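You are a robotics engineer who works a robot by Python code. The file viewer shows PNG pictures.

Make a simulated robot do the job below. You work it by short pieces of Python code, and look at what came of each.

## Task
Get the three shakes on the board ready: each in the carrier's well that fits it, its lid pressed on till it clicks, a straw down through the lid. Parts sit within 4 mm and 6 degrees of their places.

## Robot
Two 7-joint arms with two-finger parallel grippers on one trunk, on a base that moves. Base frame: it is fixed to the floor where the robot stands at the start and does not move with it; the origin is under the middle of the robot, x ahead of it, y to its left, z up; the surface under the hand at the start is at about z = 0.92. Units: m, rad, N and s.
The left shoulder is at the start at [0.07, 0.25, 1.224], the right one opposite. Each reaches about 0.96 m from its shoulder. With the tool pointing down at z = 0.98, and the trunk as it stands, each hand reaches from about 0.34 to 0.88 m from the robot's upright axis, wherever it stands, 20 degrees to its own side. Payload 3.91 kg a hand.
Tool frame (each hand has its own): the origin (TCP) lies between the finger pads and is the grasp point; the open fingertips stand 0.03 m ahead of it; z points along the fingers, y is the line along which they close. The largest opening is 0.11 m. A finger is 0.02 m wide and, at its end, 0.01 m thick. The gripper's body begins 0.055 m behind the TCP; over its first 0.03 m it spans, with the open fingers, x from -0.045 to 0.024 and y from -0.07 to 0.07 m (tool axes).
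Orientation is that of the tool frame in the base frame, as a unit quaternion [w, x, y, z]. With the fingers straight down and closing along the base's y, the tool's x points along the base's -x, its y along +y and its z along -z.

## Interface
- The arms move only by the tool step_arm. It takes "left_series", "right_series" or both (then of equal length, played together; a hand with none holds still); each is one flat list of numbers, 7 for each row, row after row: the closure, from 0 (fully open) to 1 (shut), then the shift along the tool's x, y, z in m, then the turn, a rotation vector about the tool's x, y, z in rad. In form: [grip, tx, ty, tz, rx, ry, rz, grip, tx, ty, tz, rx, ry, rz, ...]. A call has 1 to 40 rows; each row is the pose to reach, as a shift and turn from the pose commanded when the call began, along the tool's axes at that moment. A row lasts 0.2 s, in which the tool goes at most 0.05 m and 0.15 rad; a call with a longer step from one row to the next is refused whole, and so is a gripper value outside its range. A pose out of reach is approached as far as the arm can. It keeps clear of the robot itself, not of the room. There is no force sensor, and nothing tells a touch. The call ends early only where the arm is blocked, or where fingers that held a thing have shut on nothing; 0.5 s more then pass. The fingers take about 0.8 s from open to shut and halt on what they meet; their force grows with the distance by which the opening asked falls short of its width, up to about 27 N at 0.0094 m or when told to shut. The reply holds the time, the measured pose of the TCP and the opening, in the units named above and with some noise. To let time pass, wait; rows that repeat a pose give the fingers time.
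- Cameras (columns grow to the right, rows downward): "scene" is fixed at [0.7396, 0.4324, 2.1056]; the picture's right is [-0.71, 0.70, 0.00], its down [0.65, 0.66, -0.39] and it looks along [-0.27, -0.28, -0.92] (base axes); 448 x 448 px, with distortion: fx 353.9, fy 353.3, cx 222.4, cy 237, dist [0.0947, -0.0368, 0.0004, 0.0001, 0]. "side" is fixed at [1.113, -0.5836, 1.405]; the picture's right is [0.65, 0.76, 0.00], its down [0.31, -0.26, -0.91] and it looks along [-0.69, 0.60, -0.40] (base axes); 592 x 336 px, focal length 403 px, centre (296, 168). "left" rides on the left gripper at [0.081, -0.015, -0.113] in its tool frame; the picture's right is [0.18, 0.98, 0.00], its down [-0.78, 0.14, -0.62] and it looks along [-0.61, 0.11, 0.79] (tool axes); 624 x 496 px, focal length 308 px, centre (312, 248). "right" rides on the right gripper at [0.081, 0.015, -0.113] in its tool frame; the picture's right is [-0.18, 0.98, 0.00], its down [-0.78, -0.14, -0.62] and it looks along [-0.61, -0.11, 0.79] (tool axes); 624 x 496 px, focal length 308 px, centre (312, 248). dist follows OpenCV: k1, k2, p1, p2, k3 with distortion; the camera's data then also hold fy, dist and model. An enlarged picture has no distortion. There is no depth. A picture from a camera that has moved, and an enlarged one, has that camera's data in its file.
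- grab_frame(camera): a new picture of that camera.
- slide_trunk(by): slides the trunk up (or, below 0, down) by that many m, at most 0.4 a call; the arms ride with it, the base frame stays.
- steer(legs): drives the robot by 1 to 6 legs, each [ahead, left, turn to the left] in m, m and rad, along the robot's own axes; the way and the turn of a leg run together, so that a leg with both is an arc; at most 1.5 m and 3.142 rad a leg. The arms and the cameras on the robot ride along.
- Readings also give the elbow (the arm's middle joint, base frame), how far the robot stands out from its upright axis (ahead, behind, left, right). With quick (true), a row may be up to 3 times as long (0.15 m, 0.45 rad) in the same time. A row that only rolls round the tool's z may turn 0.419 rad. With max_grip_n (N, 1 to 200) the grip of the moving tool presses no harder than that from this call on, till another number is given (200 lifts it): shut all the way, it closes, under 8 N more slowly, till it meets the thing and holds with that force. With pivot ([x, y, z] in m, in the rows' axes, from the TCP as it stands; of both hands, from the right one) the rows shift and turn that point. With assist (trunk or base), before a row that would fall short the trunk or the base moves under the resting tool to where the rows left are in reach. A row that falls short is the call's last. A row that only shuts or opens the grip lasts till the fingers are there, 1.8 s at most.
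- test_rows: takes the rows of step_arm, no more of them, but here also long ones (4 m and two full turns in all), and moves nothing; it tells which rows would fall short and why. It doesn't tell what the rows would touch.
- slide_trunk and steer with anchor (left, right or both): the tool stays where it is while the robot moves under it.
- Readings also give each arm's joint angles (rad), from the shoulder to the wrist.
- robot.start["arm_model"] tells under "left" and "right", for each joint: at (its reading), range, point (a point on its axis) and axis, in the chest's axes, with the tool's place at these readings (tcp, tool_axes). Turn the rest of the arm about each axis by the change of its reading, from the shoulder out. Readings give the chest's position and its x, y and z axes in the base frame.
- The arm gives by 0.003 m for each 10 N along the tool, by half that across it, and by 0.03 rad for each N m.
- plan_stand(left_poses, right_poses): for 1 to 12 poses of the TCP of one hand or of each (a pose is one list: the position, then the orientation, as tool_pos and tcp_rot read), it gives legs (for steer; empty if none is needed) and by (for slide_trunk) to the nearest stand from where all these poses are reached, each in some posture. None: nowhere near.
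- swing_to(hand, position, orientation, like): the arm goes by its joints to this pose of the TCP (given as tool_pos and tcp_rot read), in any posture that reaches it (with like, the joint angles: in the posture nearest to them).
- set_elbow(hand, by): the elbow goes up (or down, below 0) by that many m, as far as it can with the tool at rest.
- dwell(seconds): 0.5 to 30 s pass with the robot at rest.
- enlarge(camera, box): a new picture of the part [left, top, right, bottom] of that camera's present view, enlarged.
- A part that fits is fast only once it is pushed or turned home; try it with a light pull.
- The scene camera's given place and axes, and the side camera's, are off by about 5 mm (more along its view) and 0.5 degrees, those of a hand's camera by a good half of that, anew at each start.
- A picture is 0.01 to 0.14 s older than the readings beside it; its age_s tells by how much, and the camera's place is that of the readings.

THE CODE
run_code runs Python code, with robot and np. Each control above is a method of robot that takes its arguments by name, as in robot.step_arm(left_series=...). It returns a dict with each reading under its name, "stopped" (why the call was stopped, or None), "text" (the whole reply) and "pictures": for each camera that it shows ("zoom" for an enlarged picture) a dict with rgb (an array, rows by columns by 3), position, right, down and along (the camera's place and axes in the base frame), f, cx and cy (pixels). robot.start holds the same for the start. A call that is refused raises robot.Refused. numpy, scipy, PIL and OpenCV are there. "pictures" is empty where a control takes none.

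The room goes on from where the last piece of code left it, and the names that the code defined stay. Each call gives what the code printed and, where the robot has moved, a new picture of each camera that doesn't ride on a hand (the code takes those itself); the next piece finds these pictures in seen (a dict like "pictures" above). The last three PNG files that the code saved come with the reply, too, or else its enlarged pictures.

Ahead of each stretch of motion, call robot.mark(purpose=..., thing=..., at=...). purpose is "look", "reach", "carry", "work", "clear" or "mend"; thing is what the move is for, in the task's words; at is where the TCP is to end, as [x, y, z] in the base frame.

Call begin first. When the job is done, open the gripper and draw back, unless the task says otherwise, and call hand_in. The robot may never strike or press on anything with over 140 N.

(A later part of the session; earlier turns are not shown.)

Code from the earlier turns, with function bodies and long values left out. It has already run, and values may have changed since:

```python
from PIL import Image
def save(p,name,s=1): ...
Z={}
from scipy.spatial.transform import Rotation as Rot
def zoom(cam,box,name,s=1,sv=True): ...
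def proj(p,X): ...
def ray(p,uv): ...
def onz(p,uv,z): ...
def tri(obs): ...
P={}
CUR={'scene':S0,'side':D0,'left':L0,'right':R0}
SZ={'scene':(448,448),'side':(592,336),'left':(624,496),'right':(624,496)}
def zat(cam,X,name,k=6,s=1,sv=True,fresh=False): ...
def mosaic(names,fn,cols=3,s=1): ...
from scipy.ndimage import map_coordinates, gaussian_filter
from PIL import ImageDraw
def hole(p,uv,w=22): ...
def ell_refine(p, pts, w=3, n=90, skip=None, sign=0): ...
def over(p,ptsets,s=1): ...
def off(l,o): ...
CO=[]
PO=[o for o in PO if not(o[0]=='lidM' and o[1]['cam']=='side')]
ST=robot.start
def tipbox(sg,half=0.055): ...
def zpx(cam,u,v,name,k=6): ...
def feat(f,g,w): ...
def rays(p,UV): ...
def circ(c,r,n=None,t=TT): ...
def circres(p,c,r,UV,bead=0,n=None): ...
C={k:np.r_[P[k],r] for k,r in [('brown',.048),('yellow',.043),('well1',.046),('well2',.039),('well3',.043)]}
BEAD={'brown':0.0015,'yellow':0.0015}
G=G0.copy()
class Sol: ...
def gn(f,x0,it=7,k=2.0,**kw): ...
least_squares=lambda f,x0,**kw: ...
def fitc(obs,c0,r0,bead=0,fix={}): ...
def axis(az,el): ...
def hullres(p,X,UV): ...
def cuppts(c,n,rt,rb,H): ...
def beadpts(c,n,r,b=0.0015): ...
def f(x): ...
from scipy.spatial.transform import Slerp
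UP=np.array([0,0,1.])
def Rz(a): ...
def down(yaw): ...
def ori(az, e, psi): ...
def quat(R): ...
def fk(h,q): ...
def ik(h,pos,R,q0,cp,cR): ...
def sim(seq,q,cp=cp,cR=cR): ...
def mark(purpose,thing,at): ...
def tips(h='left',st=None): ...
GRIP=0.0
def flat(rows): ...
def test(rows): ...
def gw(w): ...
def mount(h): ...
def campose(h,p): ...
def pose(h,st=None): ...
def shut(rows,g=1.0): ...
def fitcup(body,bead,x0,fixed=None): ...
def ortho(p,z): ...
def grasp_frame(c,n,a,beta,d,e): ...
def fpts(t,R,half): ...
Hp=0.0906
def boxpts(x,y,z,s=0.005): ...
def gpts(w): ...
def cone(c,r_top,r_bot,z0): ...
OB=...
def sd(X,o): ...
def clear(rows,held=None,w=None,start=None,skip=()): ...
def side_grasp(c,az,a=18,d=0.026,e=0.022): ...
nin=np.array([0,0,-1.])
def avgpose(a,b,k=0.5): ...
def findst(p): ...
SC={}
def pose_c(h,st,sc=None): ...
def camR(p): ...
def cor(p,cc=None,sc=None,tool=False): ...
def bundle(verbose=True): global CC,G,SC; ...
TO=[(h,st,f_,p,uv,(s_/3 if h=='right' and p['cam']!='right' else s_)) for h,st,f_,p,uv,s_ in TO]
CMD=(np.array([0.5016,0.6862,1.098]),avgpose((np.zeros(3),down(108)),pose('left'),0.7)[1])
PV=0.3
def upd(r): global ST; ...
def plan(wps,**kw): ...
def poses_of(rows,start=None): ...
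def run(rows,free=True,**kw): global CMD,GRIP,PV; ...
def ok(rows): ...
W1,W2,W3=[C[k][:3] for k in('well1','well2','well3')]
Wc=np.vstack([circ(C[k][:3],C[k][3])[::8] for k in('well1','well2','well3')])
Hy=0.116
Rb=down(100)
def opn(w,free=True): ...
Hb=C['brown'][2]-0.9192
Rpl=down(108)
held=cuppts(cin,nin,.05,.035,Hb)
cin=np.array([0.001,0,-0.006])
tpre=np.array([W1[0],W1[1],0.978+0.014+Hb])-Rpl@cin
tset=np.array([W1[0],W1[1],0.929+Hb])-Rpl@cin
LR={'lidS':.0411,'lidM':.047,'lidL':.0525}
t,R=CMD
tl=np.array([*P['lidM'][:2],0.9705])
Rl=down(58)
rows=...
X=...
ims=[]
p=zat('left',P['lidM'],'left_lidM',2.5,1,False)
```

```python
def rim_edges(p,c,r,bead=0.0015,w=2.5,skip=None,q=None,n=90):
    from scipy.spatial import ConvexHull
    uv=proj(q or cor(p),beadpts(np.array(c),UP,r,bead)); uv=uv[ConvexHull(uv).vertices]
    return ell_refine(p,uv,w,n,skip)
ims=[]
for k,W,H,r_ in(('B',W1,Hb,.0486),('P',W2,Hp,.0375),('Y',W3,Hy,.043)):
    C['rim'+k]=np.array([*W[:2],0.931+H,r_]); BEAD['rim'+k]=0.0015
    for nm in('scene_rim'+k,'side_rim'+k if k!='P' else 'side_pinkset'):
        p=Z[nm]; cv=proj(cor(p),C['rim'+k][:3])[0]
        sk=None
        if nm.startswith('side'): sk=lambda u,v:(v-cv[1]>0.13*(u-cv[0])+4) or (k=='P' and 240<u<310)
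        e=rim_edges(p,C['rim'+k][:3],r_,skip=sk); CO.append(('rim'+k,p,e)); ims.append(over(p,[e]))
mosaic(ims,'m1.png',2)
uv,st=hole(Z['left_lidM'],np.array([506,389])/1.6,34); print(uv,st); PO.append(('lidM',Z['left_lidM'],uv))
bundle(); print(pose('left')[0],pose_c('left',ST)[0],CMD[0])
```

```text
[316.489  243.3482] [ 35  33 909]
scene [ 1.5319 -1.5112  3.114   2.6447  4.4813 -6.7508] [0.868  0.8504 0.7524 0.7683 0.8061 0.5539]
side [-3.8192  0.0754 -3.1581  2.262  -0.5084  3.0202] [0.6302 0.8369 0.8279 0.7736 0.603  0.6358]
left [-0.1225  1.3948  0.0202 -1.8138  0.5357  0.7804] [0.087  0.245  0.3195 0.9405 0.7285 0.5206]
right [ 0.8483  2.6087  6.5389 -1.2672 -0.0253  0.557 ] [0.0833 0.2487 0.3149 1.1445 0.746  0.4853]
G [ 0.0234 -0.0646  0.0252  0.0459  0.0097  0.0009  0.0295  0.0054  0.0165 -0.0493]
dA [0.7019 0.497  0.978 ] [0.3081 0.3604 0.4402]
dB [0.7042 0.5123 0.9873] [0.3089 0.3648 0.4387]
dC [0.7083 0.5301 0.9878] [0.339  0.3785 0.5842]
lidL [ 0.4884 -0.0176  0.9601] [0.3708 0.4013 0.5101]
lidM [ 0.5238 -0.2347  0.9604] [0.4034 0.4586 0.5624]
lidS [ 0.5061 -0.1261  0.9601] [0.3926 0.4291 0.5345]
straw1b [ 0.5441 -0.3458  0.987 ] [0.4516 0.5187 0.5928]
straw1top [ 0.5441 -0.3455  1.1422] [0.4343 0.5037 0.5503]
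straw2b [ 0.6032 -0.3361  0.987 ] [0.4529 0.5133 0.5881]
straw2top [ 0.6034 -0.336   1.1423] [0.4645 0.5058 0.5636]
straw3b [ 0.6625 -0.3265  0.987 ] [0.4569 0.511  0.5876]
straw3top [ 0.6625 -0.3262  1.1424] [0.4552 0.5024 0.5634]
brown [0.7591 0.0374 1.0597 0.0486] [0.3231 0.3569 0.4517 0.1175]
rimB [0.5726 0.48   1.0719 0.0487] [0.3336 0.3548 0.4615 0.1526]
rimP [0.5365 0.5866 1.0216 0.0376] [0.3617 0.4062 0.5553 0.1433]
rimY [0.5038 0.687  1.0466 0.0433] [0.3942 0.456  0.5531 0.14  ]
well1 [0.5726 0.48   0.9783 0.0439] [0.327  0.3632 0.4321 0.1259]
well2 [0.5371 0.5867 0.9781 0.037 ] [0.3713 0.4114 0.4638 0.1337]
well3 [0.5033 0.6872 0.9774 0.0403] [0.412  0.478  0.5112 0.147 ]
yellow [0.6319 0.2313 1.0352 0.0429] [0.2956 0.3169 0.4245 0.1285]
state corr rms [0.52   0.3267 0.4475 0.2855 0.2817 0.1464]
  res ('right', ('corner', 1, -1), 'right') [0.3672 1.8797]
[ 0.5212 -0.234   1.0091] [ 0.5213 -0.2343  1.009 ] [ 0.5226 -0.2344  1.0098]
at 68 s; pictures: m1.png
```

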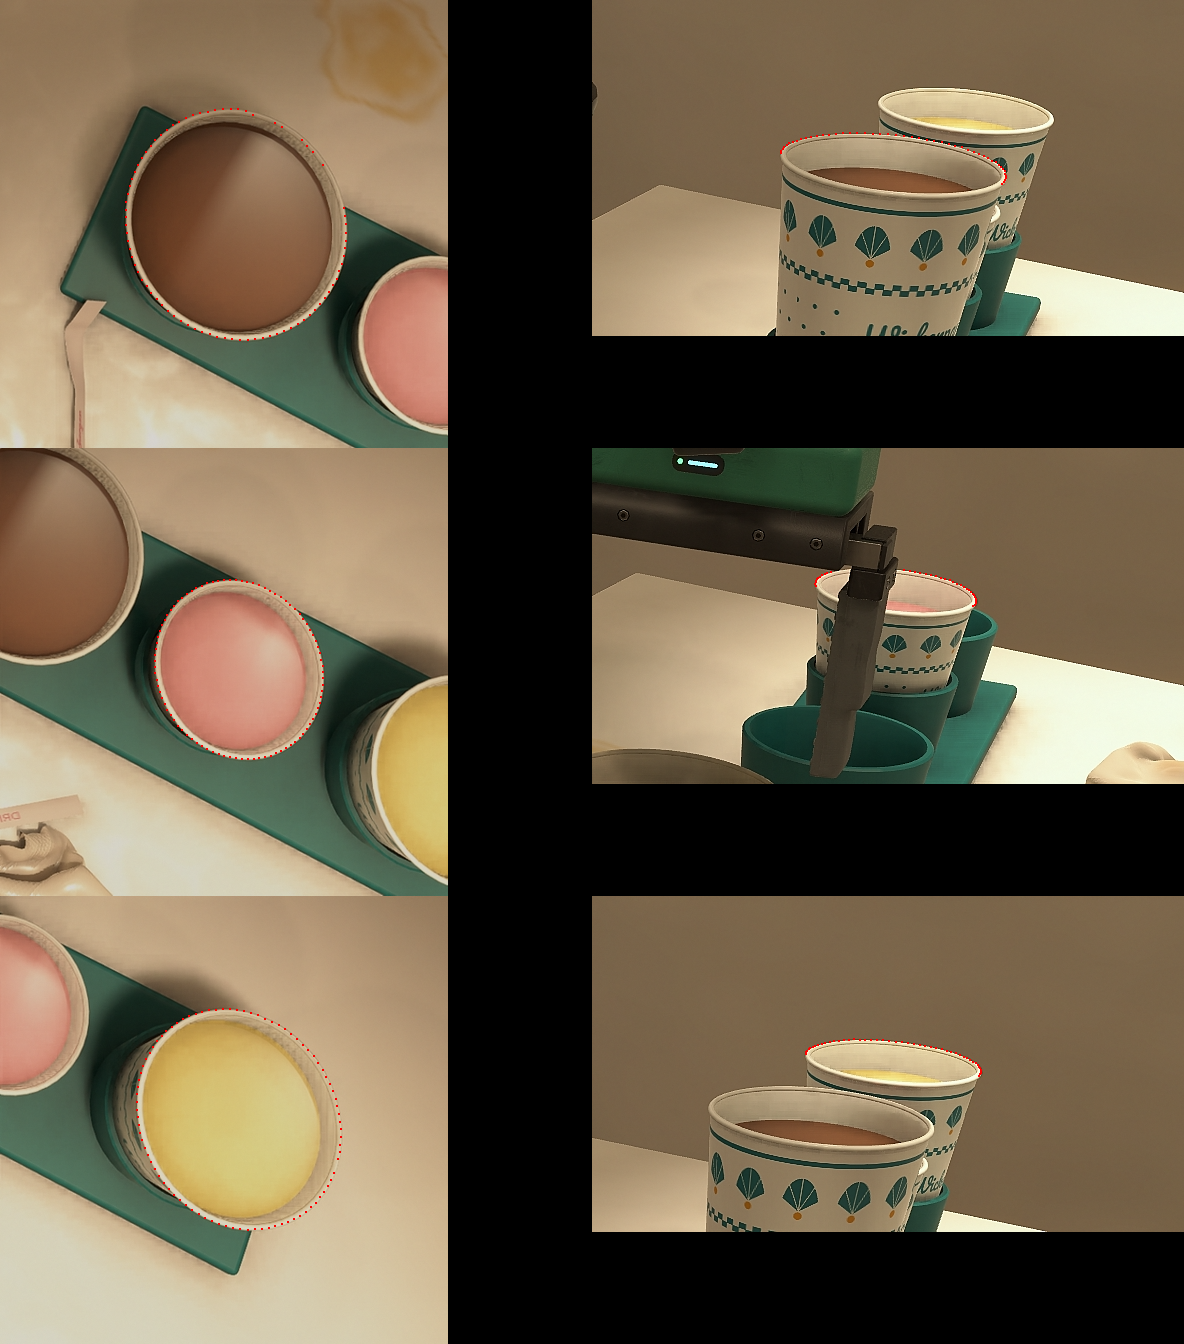

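```python
CMD=avgpose(CMD,pose_c('left',ST),0.6)
tl=np.array([*P['lidM'][:2],0.9705])
run(shut(plan([(tl,Rl,gw(.106),0.35)])),max_grip_n=18)
def lid_in_hand(k,zin=None,name='lih'):
    t,R=pose('left'); p=zat('left',t+R@[0,0,0.011],name,1.7,1,False); p['st']=ST; q=cor(p,tool=True)
    uv,st=hole(p,proj(q,[0,0,0.011])[0],34)
    if zin is None: zin=(R.T@(P[k]-t))[2]
    h=onz(q,uv,zin); print('hole in hand',h,uv,st)
    over(p,[proj(q,np.vstack([circ(h+[0,0,.0064],LR[k])[::6],h])),proj(q,circ(h-[0,0,.0012],LR[k]-.0008)[::6])],1.6).save('left.png'); return h,p,uv
hM,pM,uvM=lid_in_hand('lidM')
p=zat('side',tl,'a',4,2)
```

```text
stopped: None | t 69.8 pos [ 0.5238 -0.2342  0.9707] err mm [-0.1  0.4  0.2] rot err mrad [2.  0.9 2. ] w 0.094 q [1.309, 0.414, -1.414, 1.801, -1.796, 1.672, -0.389]
hole in hand [0.0008 0.     0.0103] [315.1189 241.6399] [ 30  25 572]
at 70 s; pictures: scene, side, left.png, a.png
```

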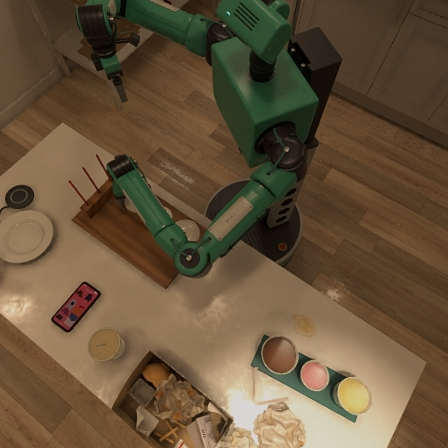

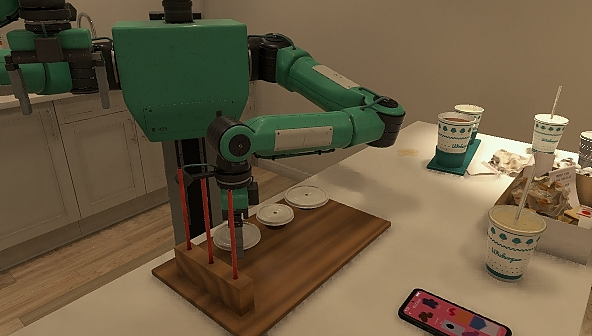

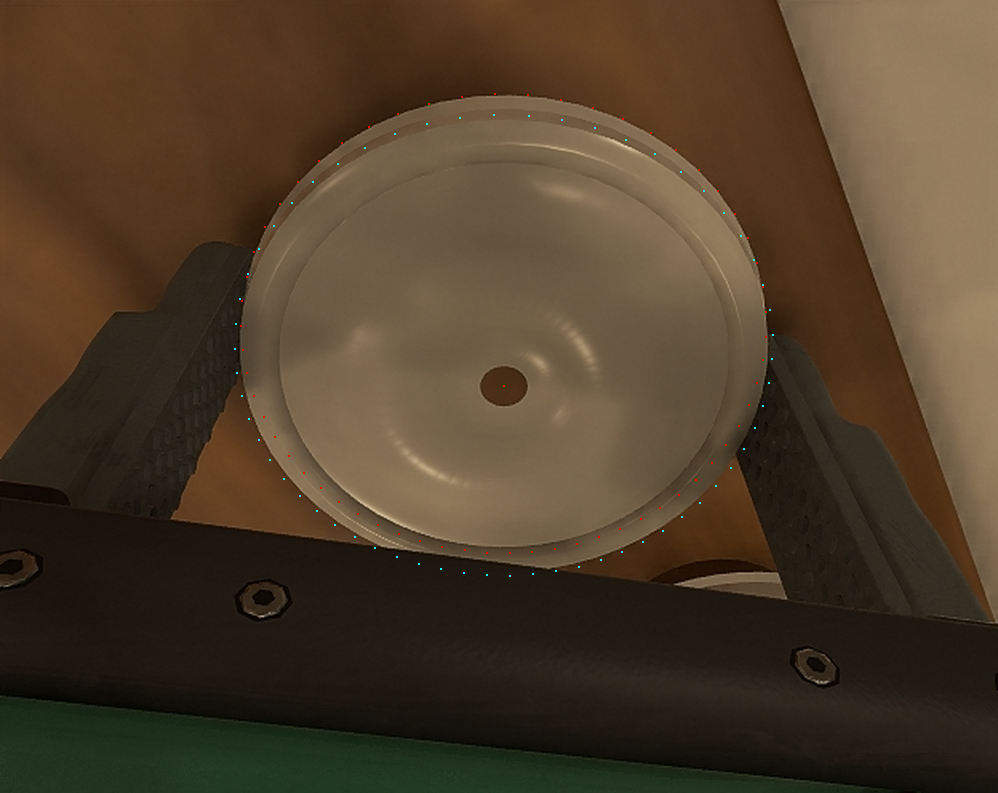

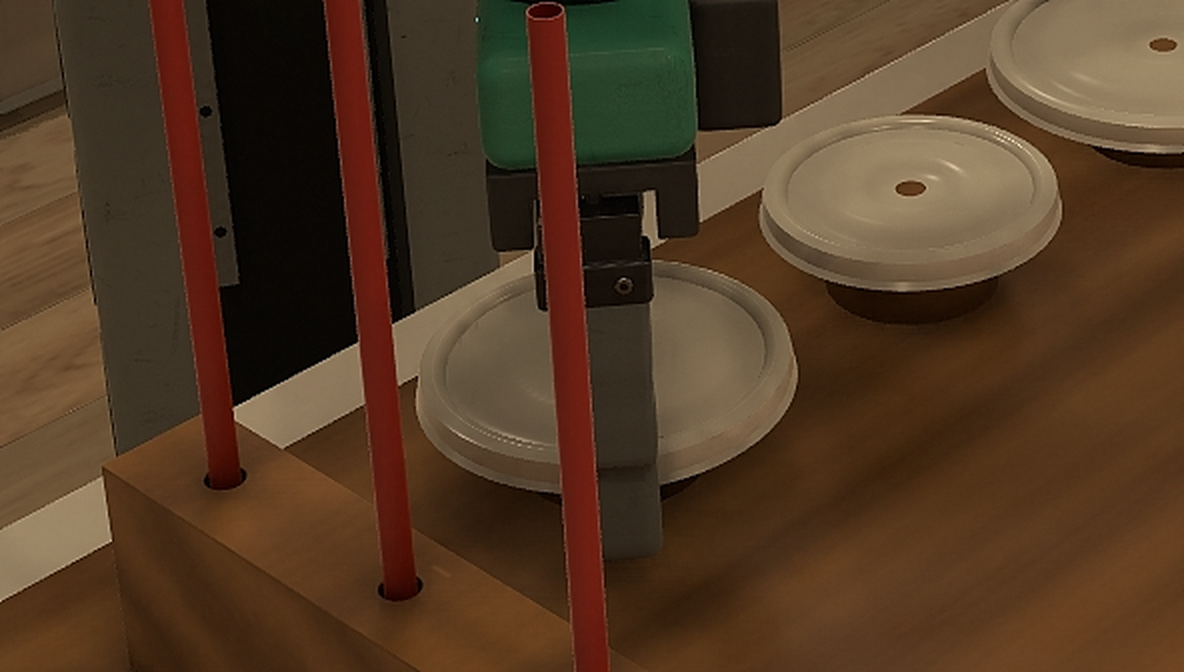

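```python
def to_hover(k,rim,h,thing,clr=0.016):
    global Rpl
    t,R=CMD; Rpl=down(108); c=C[rim][:3]; th=c+[0,0,0.0015+clr+0.0064]-Rpl@h
    held=np.vstack([circ(h+[0,0,.0064],LR[k])[::6]])
    wps=[(t+[0,0.002,0.03],R,1,0.5),(t+[0.015,0.12,0.11],Slerp([0,1],Rot.from_matrix([R,Rpl]))(0.15).as_matrix(),1,0.9)]
    if rim!='rimB': wps+=[([0.55,0.40,1.135],Rpl,1,0.9),([th[0]+0.005,th[1]-0.02,1.122],Rpl,1,0.8)]
    else: wps+=[(th+[-0.003,-0.06,0.022],Rpl,1,0.9)]
    rows=plan(wps+[(th,Rpl,1,0.4)],ramp=4); OB.pop(k,None); clear(rows,held,2*LR[k]); ok(rows)
    mark('carry',thing,th-[0,0,clr+0.005]); run(rows)
def look_hover(k,rim,h):
    t,R=pose('left'); X=np.vstack([circ(C[r_][:3],C[r_][3])[::6] for r_ in('rimB','rimP','rimY')]); Lc=t+circ(h+[0,0,.0064],LR[k])[::6]@R.T
    p=CUR['left']; over(p,[proj(cor(p),X),proj(cor(p),np.vstack([Lc,t+R@h]))],1.6).save('left.png')
    p=zat('side',t+[0,0,0.02],'a',6,1,False); over(p,[proj(cor(p),X),proj(cor(p),Lc)],2).save('a.png')
    p=zat('scene',t,'b',6,1,False); over(p,[proj(cor(p),X),proj(cor(p),Lc)],2).save('b.png')
to_hover('lidM','rimY',hM,'medium lid'); lid_in_hand('lidM',hM[2]); look_hover('lidM','rimY',hM)
```

```text
clearances {'yellow': (0.0032, 30.0), 'brown': (0.0298, 22.0), 'lidS': (0.0217, 0.5), 'straw1': (0.0393, 0.0), 'table': (0.026, 0.0)}
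31 rows: every row is in reach
stopped: None | t 77.0 pos [0.5028 0.6864 1.0817] err mm [-0.8 -1.4  0.9] rot err mrad [-0.8  2.9 -0.9] w 0.0939 q [1.438, 2.026, -1.396, 1.274, -1.532, 1.642, -1.621]
hole in hand [0.001  0.0002 0.0103] [311.8611 240.5076] [ 28  25 529]
Traceback (most recent call last):
  File "code54", line 16, in <module>
    to_hover('lidM','rimY',hM,'medium lid'); lid_in_hand('lidM',hM[2]); look_hover('lidM','rimY',hM)
                                                                        ~~~~~~~~~~^^^^^^^^^^^^^^^^^^
  File "code54", line 13, in look_hover
    p=CUR['left']; over(p,[proj(cor(p),X),proj(cor(p),np.vstack([Lc,t+R@h]))],1.6).save('left.png')
                                ~~~^^^
  File "code42", line 25, in cor
    x=(cc or CC)[p['cam']]; q=dict(p)
                 ~^^^^^^^
KeyError: 'cam'
at 77 s; pictures: scene, side, left.png
```

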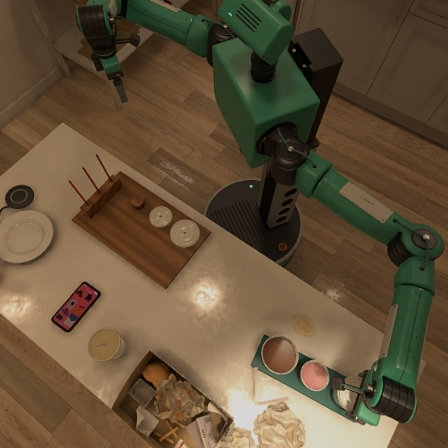

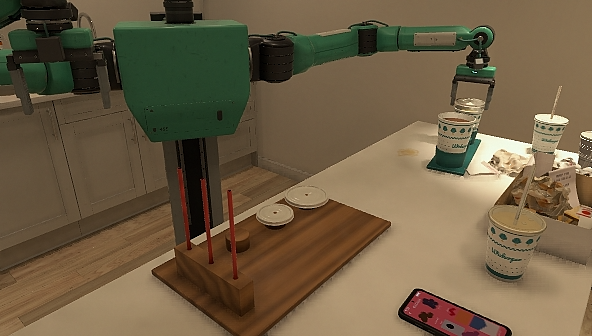

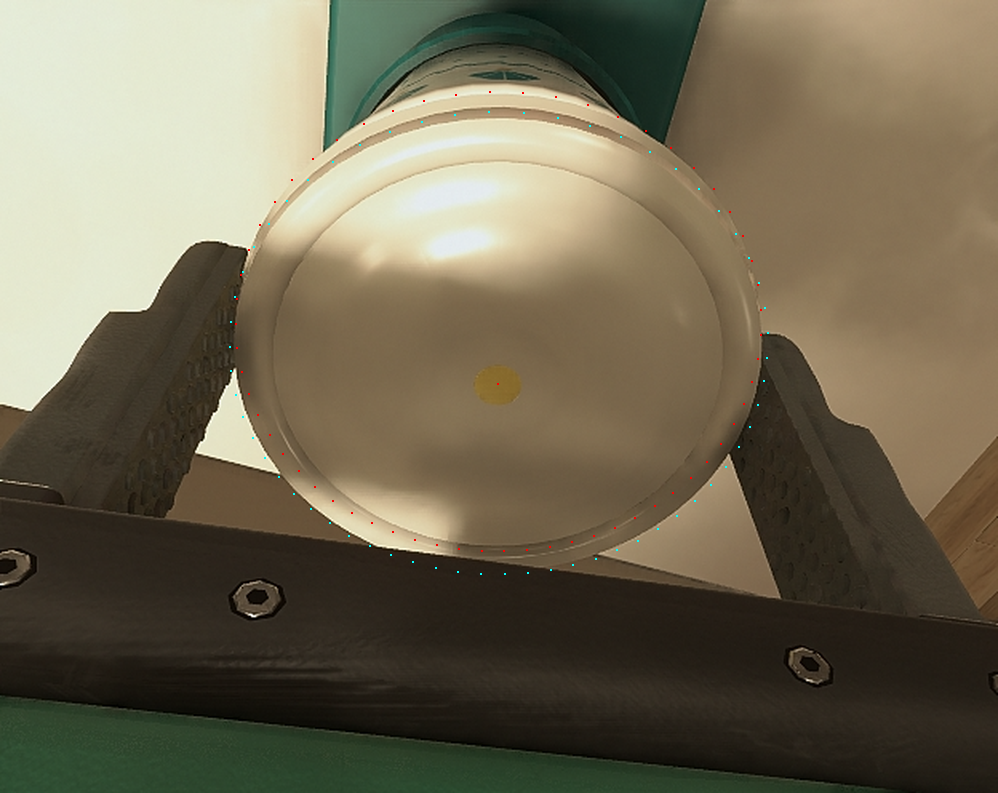

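```python
def zat(cam,X,name,k=6,s=1,sv=True):
    u,v=proj(CUR[cam],X)[0]; W,H=SZ[cam]; w,h=W/k/2,H/k/2
    u=min(max(u,w),W-w); v=min(max(v,h),H-h)
    p=zoom(cam,[u-w,v-h,u+w,v+h],name,s,sv)
    if cam=='left': p['st']=ST
    return p
CUR['left']['cam']='left'; CUR['left']['st']=ST
def find_screw(p,t,R,i,rng=5):
    q=cor(p); c=t+R@feat(('screw',i),G,0); g=gaussian_filter(np.log(p['rgb'].astype(float).sum(2)+20),0.5)
    a=np.arange(-.0026,.00261,.0002); A,B=np.meshgrid(a,a); m=A**2+B**2<=.0026**2; A,B=A[m],B[m]; rr=np.hypot(A,B)
    uv=proj(q,c+A[:,None]*R[:,1]+B[:,None]*R[:,2]); u0=proj(q,c)[0]
    if not(10<u0[0]<g.shape[1]-10 and 10<u0[1]<g.shape[0]-10): return None
    sm=lambda x:1/(1+np.exp(-x/.00018))
    T=-1*(1-sm(rr-.0008))+1*(sm(rr-.0008)-sm(rr-.0017))-1*(sm(rr-.0017)-sm(rr-.0021)); T-=T.mean(); T/=np.linalg.norm(T)
    Bm=np.c_[np.ones(len(A)),A,B]; Pm=np.linalg.pinv(Bm)
    o=np.arange(-rng,rng+.01,.25); O=np.stack(np.meshgrid(o,o),-1).reshape(-1,2); U=uv[None]+O[:,None]-.5
    V=map_coordinates(g,[U[...,1],U[...,0]],order=1); V=V-(V@Pm.T)@Bm.T; sc=V@T/np.linalg.norm(V,axis=1); j=np.argmax(sc)
    return u0+O[j],sc[j]
def fixpose(pts=(),circs=(),cams=('side','scene'),add=True,save_=True):
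    global CMD,PV
    t,R=pose('left'); obs=[]; ims=[]
    for c in cams:
        v=CUR[c]['position']-t
        if v@R[:,0]/np.linalg.norm(v)<0.15: continue
        p=zat(c,t+R@[.0234,0,-.0646],'scr'+c,6,1,False); l=[]
        for i in range(4):
            f_=find_screw(p,t,R,i)
            if f_ is not None and f_[1]>0.5: obs.append((p,i,f_[0])); l.append(f_[0])
        ims.append(over(p,[np.array(l)] if l else [],1.6))
    if ims and save_: mosaic(ims,'screws.png',2)
    key=('left',id(ST))
    def f(x):
        sc={key:x}; tt,RR=pose_c('left',ST,sc); r=[x/np.array([.0007]*3+[.0012]*3)]
        for p,i,uv in obs: r.append((proj(cor(p),tt+RR@feat(('screw',i),G,0))[0]-uv)/0.8)
        for k,p,uv in pts: r.append((proj(cor(p,None,sc),P[k])[0]-uv)/1.0)
        for k,p,UV in circs: r.append(circres(cor(p,None,sc),C[k][:3],C[k][3],UV,BEAD.get(k,0))/5)
        return np.concatenate(r)
    s=gn(f,np.zeros(6)); SC[key]=s.x
    if add:
        for p,i,uv in obs: TO.append(('left',ST,('screw',i),p,uv,0.7))
        PO.extend(pts); CO.extend(circs)
    tt,RR=pose_c('left',ST); print('screws',[(p['cam'],i) for p,i,_ in obs],'rms',s.fun[6:].std().round(2) if len(s.fun)>6 else None,'pose',tt,'sd',np.sqrt(np.diag(np.linalg.inv(s.jac.T@s.jac)))[:3]*1000,'z',RR[:,2],'CMD was',CMD[0])
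    return tt,RR
p=zat('left',C['rimP'][:3]+[-.01,.03,0],'lrp',2,1,False)
e=rim_edges(p,C['rimP'][:3],C['rimP'][3],w=5,n=200); over(p,[e],1.4).save('left.png')
T_=fixpose(circs=[('rimP',p,e)],add=False); print('lid centre',T_[0]+T_[1]@hM,C['rimY'])
```

```text
screws [('side', 0), ('side', 1), ('side', 2), ('side', 3), ('scene', 0), ('scene', 1), ('scene', 2), ('scene', 3)] rms 0.13 pose [0.5036 0.6869 1.0807] sd [0.1333 0.1194 0.2029] z [-0.003  -0.0007 -1.    ] CMD was [0.5031 0.687  1.0813]
lid centre [0.5038 0.6862 1.0704] [0.5038 0.687  1.0466 0.0433]
at 77 s; pictures: left.png, screws.png
```

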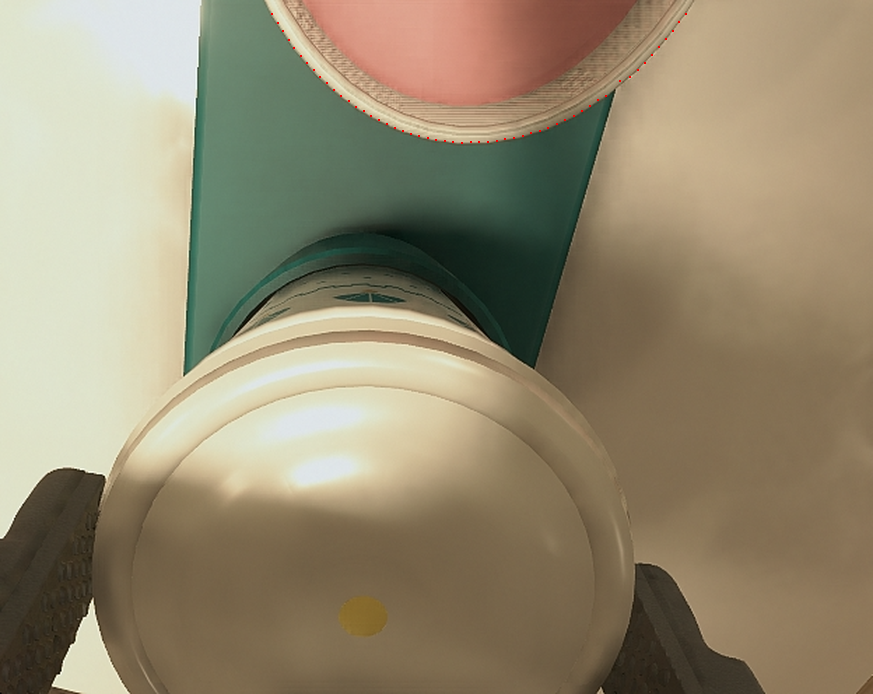

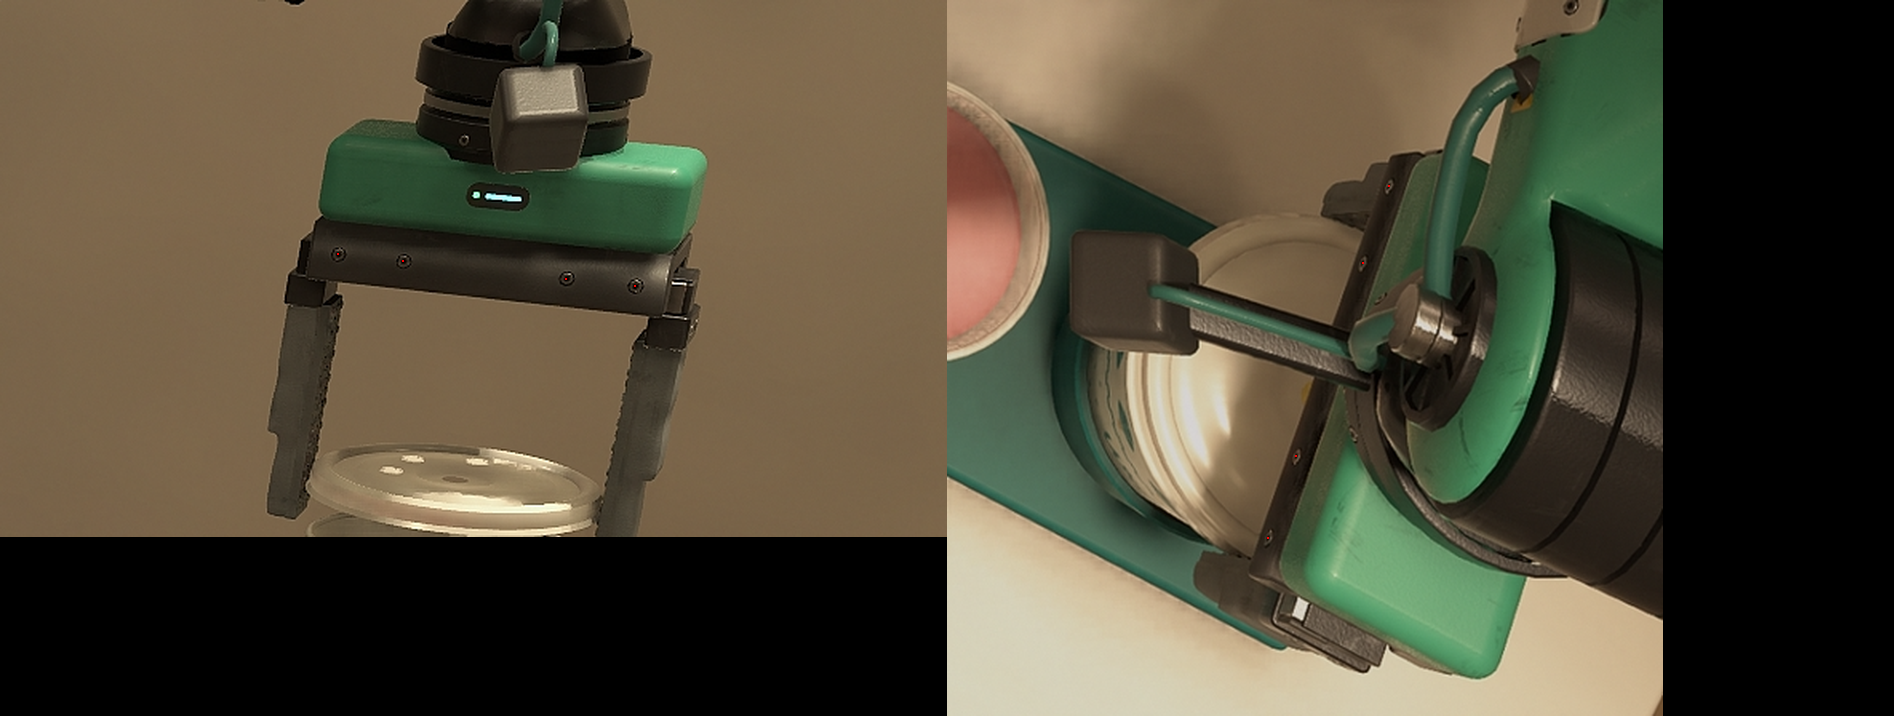

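```python
T_=fixpose(circs=[('rimP',p,e)],save_=False); CMD=T_; PV=0.05
def press(k,rim,h,over_,thing,**kw):
    ts=C[rim][:3]+[0,0,0.0035]-Rpl@h; mark('work',thing,ts)
    run(plan([(ts+[0,0,0.009],Rpl,1,0.15),(ts-[0,0,over_],Rpl,1,0.08)],ramp=4),free=False,**kw); print('seat guess',ts)
def look_seat(k,rim,h):
    T=fixpose(add=False,save_=False); h2,_,_=lid_in_hand(k,h[2]); c=T[0]+T[1]@h; print('lid hole (if no slip)',c,'above rim',(c-C[rim][:3])*1000)
    X=circ(C[rim][:3],C[rim][3])[::8]; Lc=T[0]+circ(h+[0,0,.0064],LR[k])[::8]@T[1].T
    p=zat('side',c,'a',6,1,False); over(p,[proj(cor(p),X),proj(cor(p),Lc)],2).save('a.png'); return T
press('lidM','rimY',hM,0.007,'medium lid',max_grip_n=25); T1=look_seat('lidM','rimY',hM)
```

```text
screws [('side', 0), ('side', 1), ('side', 2), ('side', 3), ('scene', 0), ('scene', 1), ('scene', 2), ('scene', 3)] rms 0.12 pose [0.5036 0.6869 1.0807] sd [0.133  0.1188 0.2088] z [-0.003  -0.0007 -1.    ] CMD was [0.5031 0.687  1.0813]
stopped: None | t 78.7 pos [0.5032 0.6884 1.0595] err mm [-0.5  0.6  6.2] rot err mrad [ 2.3 -1.  -0.5] w 0.0937 q [1.442, 2.025, -1.461, 1.269, -1.515, 1.581, -1.63]
seat guess [0.5036 0.6878 1.0603]
screws [('side', 0), ('side', 1), ('side', 2), ('side', 3), ('scene', 0), ('scene', 1), ('scene', 2)] rms 0.17 pose [0.5035 0.6884 1.0594] sd [0.1716 0.1929 0.2143] z [ 0.0009  0.0023 -1.    ] CMD was [0.5036 0.6878 1.0533]
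hole in hand [0.0012 0.0001 0.0103] [311.1591 243.1028] [ 30  24 569]
lid hole (if no slip) [0.5038 0.6877 1.0491] above rim [-0.0781  0.6496  2.5153]
at 79 s; pictures: scene, side, left.png, a.png
```

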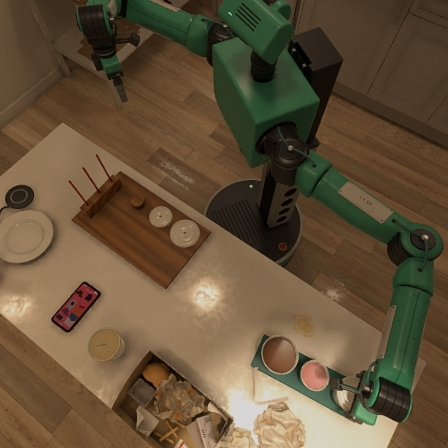

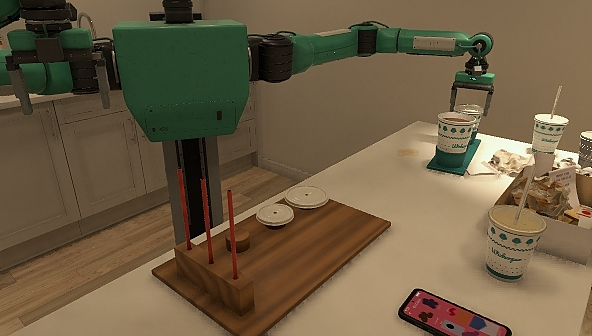

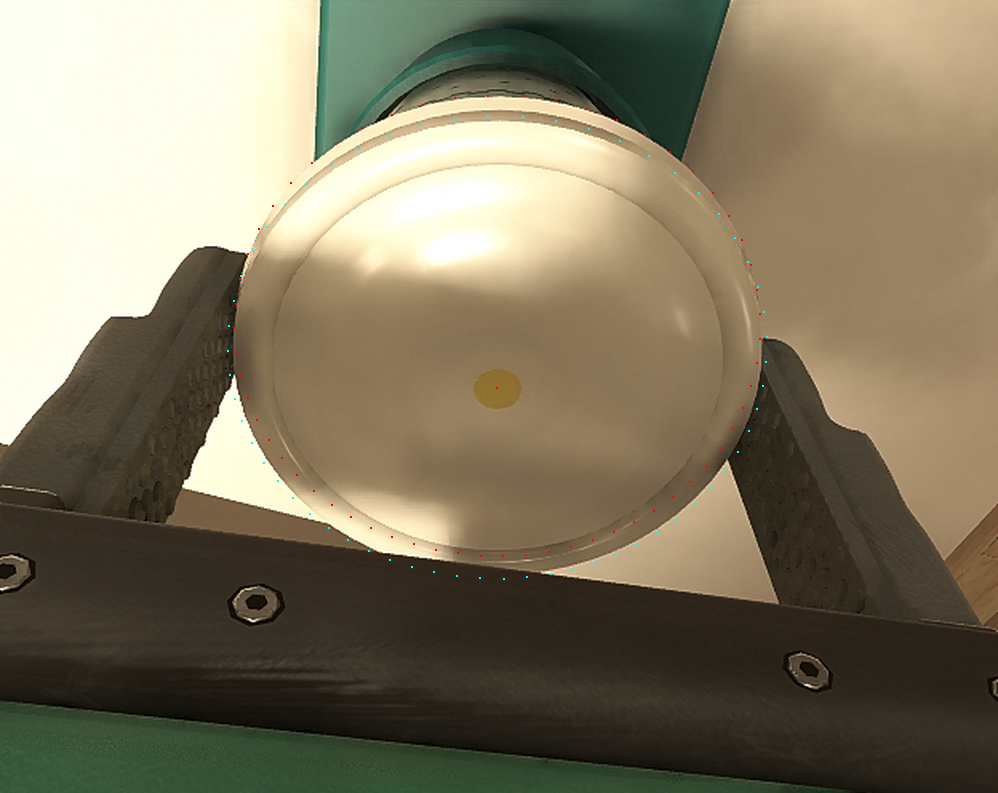

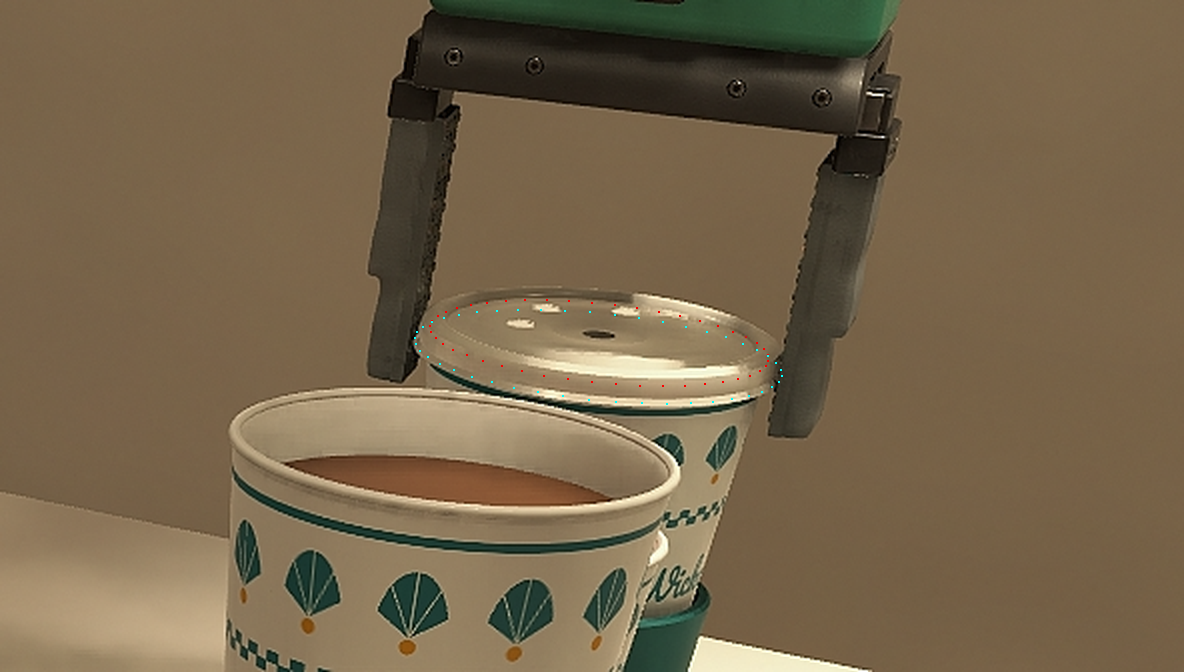

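```python
def pull(k,rim,h,T,thing,up=0.0035):
    c=C[rim][:3]-[0,0,0.015]; a=zat('side',c,'pa',6,1,False); la=zoom('left',[230,70,400,205],'la',1,False)
    tt=np.array([*CMD[0][:2],T[0][2]+up]); mark('work',thing,tt)
    run(plan([(tt,Rpl,1,0.12)],ramp=4),free=False)
    T2=fixpose(add=False,save_=False); print('hand rose mm',(T2[0]-T[0])*1000)
    b=zat('side',c,'pb',6,1,False); lb=zoom('left',[230,70,400,205],'lb',1,False)
    ims=[]
    for p in(a,b):
        im=Image.fromarray(p['rgb'][60:300,150:450]).resize((900,720),Image.LANCZOS); d=ImageDraw.Draw(im)
        for y in range(0,720,60):
            for x in range(0,900,20): d.point([x,y],fill='red'); d.point([x+1,y],fill='red')
        ims.append(im)
    mosaic(ims,'m1.png',2); mosaic(['la','lb'],'m2.png',2); return T2
T2=pull('lidM','rimY',hM,T1,'medium lid')
```

```text
stopped: None | t 79.7 pos [0.5042 0.6887 1.0619] err mm [ 0.6  0.9 -1. ] rot err mrad [-1.5  7.4  0.8] w 0.0936 q [1.433, 2.025, -1.449, 1.271, -1.513, 1.592, -1.625]
screws [('side', 0), ('side', 1), ('side', 2), ('side', 3), ('scene', 0), ('scene', 1), ('scene', 2)] rms 0.22 pose [0.5043 0.6888 1.0607] sd [0.1712 0.193  0.2168] z [-0.0074 -0.0015 -1.    ] CMD was [0.5036 0.6878 1.0629]
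hand rose mm [0.7369 0.3867 1.3533]
at 80 s; pictures: scene, side, m1.png, m2.png
```

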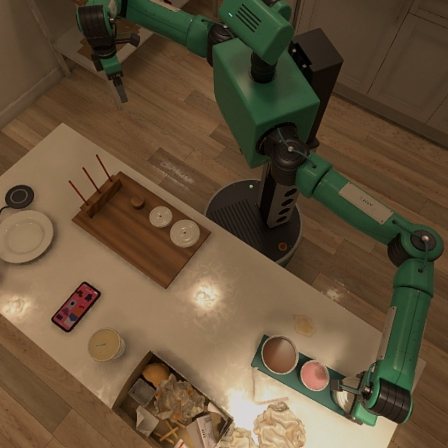

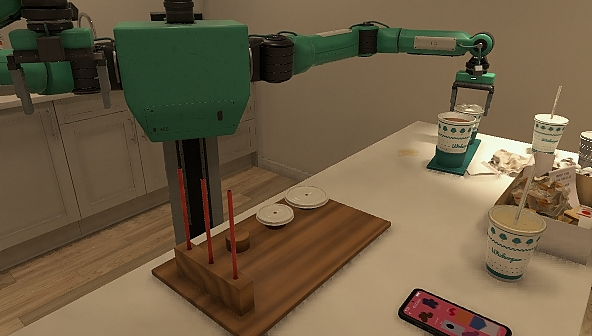

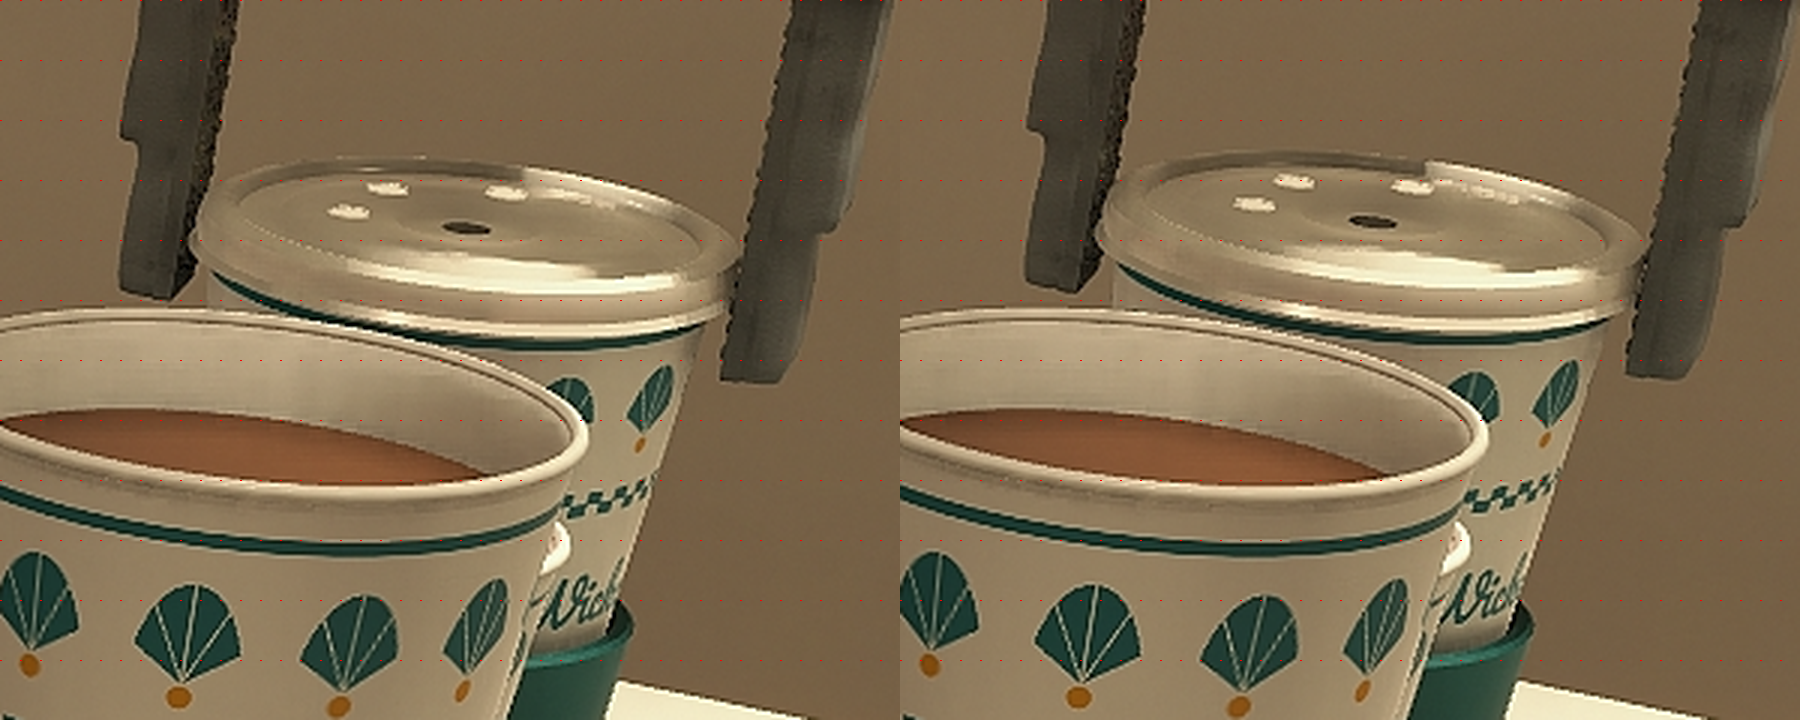

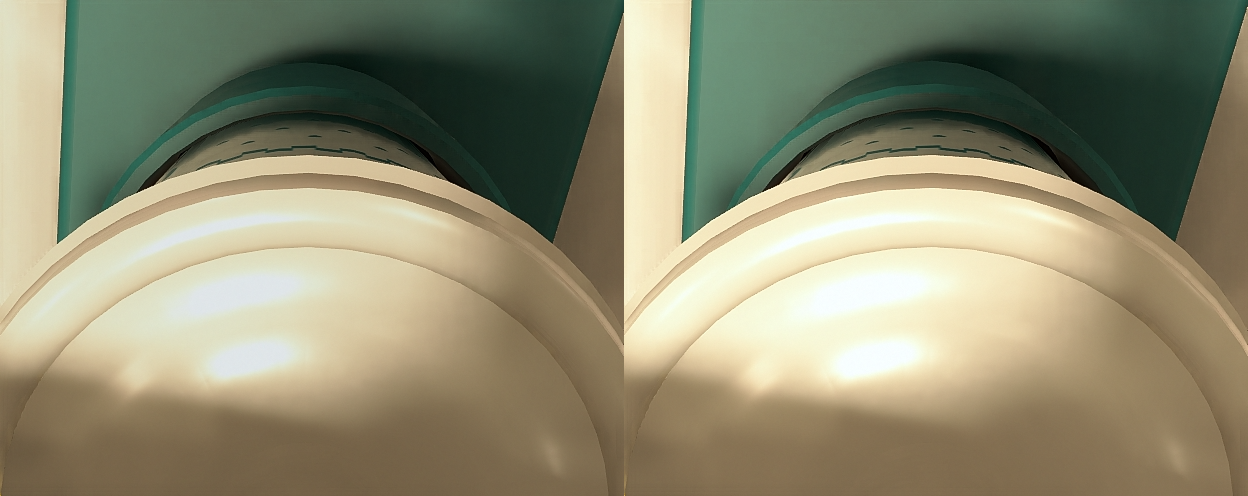

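```python
def shift_between(p0,p1,uv1,w=12):
    # image shift (px in p1) of the patch at uv1 in p1 relative to p0
    g0=gaussian_filter(p0['rgb'].astype(float).sum(2),.6); g1=gaussian_filter(p1['rgb'].astype(float).sum(2),.6)
    a=np.arange(-w,w+1.); A,B=np.meshgrid(a,a); U=np.c_[A.ravel(),B.ravel()]+uv1
    T=map_coordinates(g1,[U[:,1]-.5,U[:,0]-.5],order=1); T=(T-T.mean())/T.std()
    o=np.arange(-9,9.01,.15); O=np.stack(np.meshgrid(o,o),-1).reshape(-1,2)
    V=(U[None]-O[:,None]-[p1['cx'],p1['cy']])*p0['f']/p1['f']+[p0['cx'],p0['cy']]-.5
    S=map_coordinates(g0,[V[...,1],V[...,0]],order=1); S=(S-S.mean(1,keepdims=True))/S.std(1,keepdims=True); sc=S@T/len(T); j=sc.argmax(); return O[j],sc[j]
for nm in('pa','pb'):
    print(nm,'yellow',shift_between(Z['side_rimY'],Z[nm],np.array([150+632/3,60+440/3]),8),shift_between(Z['side_rimY'],Z[nm],np.array([150+595/3,60+595/3]),8),'brown',shift_between(Z['side_rimY'],Z[nm],np.array([150+345/3,60+660/3]),10))
```

```text
pa yellow (array([ 0.3 , -0.15]), np.float64(0.9921405389821197)) (array([ 0.3, -0.3]), np.float64(0.957407987493467)) brown (array([-0.15, -0.15]), np.float64(0.9953322363903446))
pb yellow (array([ 2.1 , -1.95]), np.float64(0.9923698260910124)) (array([ 1.5, -2.1]), np.float64(0.9835234973966568)) brown (array([ 0.  , -0.15]), np.float64(0.9952792009606676))
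at 80 s; pictures: none, as the robot has not moved
```

```python
def reseat_release(T,k,thing,wopen):
    tt=np.array([*CMD[0][:2],T[0][2]-0.002]); mark('work',thing,tt)
    run(plan([(tt,Rpl,1,0.12)],ramp=4),free=False); mark('clear',thing,tt+[0,0,0.05]); opn(wopen)
def go_lid(k,thing,wopen,yaw=99,via=True):
    global tl,Rl
    t,R=CMD; tl=np.array([*P[k][:2],0.9705]); Rl=down(yaw)
    wps=[(t+[0,0,0.035],R,GRIP,0.6),([t[0]+0.008,t[1]-0.03,1.118],R,GRIP,0.8),([.55,.38,1.13],down(105),GRIP),(tl+[0.008,0.07,0.062],Rl,gw(wopen)),(tl+[0,0,0.04],Rl,gw(wopen),0.7)]
    rows=plan(wps,ramp=3); clear(rows); ok(rows); mark('reach',thing,tl); run(rows)
def fix_on_lid(k):
    global CMD,PV
    p=zat('left',P[k],'left_'+k,2.5,1,False); uv,st=hole(p,proj(cor(p),P[k])[0],40); print(uv,proj(cor(p),P[k])[0],st)
    CMD=fixpose(pts=[(k,p,uv)],save_=False); PV=0.05
    over(p,[proj(cor(p),np.vstack([circ(P[k]-[0,0,.0064],LR[k])[::8],P[k]]))],1.4).save('left.png')
reseat_release(T1,'lidM','medium lid',.108)
OB['yellow']=cone([*C['rimY'][:2],1.051],.047,.031,.931)
go_lid('lidS','small lid',.096); fix_on_lid('lidS')
hY=C['rimY'][:3]+[0,0,0.0025]; ims=[]
for c in('scene','side'):
    p=zat(c,hY,c+'_holeY',6,1,False); ims.append(over(p,[proj(cor(p),np.vstack([circ(hY-[0,0,.0064],.047)[::8],hY]))],1.6))
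mosaic(ims,'m1.png',2)
```

```text
stopped: None | t 80.3 pos [0.5034 0.6897 1.0601] err mm [-0.2  1.9  2.7] rot err mrad [0.1 2.4 1.8] w 0.0936 q [1.435, 2.025, -1.456, 1.271, -1.511, 1.581, -1.627]
stopped: None | t 81.2 pos [0.504  0.6878 1.0577] err mm [0.4 0.  0.3] rot err mrad [-1.1  3.9  0.6] w 0.1086 q [1.435, 2.026, -1.459, 1.274, -1.511, 1.578, -1.625]
clearances {'yellow': (0.007, 0.0), 'brown': (0.0245, 6.0), 'lidS': (0.018, 23.0), 'lidL': (0.0348, 20.0)}
24 rows: every row is in reach
stopped: None | t 87.1 pos [ 0.5076 -0.1249  1.0093] err mm [ 1.4  1.2 -1.2] rot err mrad [-0.6 -4.5  3.6] w 0.0965 q [1.34, 0.688, -1.363, 2.094, -1.703, 1.709, 0.347]
[311.1566 244.3175] [309.5073 244.692 ] [ 36  33 926]
screws [('side', 0), ('side', 1), ('side', 2), ('side', 3)] rms 0.15 pose [ 0.5079 -0.1248  1.0098] sd [0.2294 0.2051 0.2139] z [ 0.0047 -0.0008 -1.    ] CMD was [ 0.5069 -0.1255  1.0099]
at 87 s; pictures: scene, side, left.png, m1.png
```

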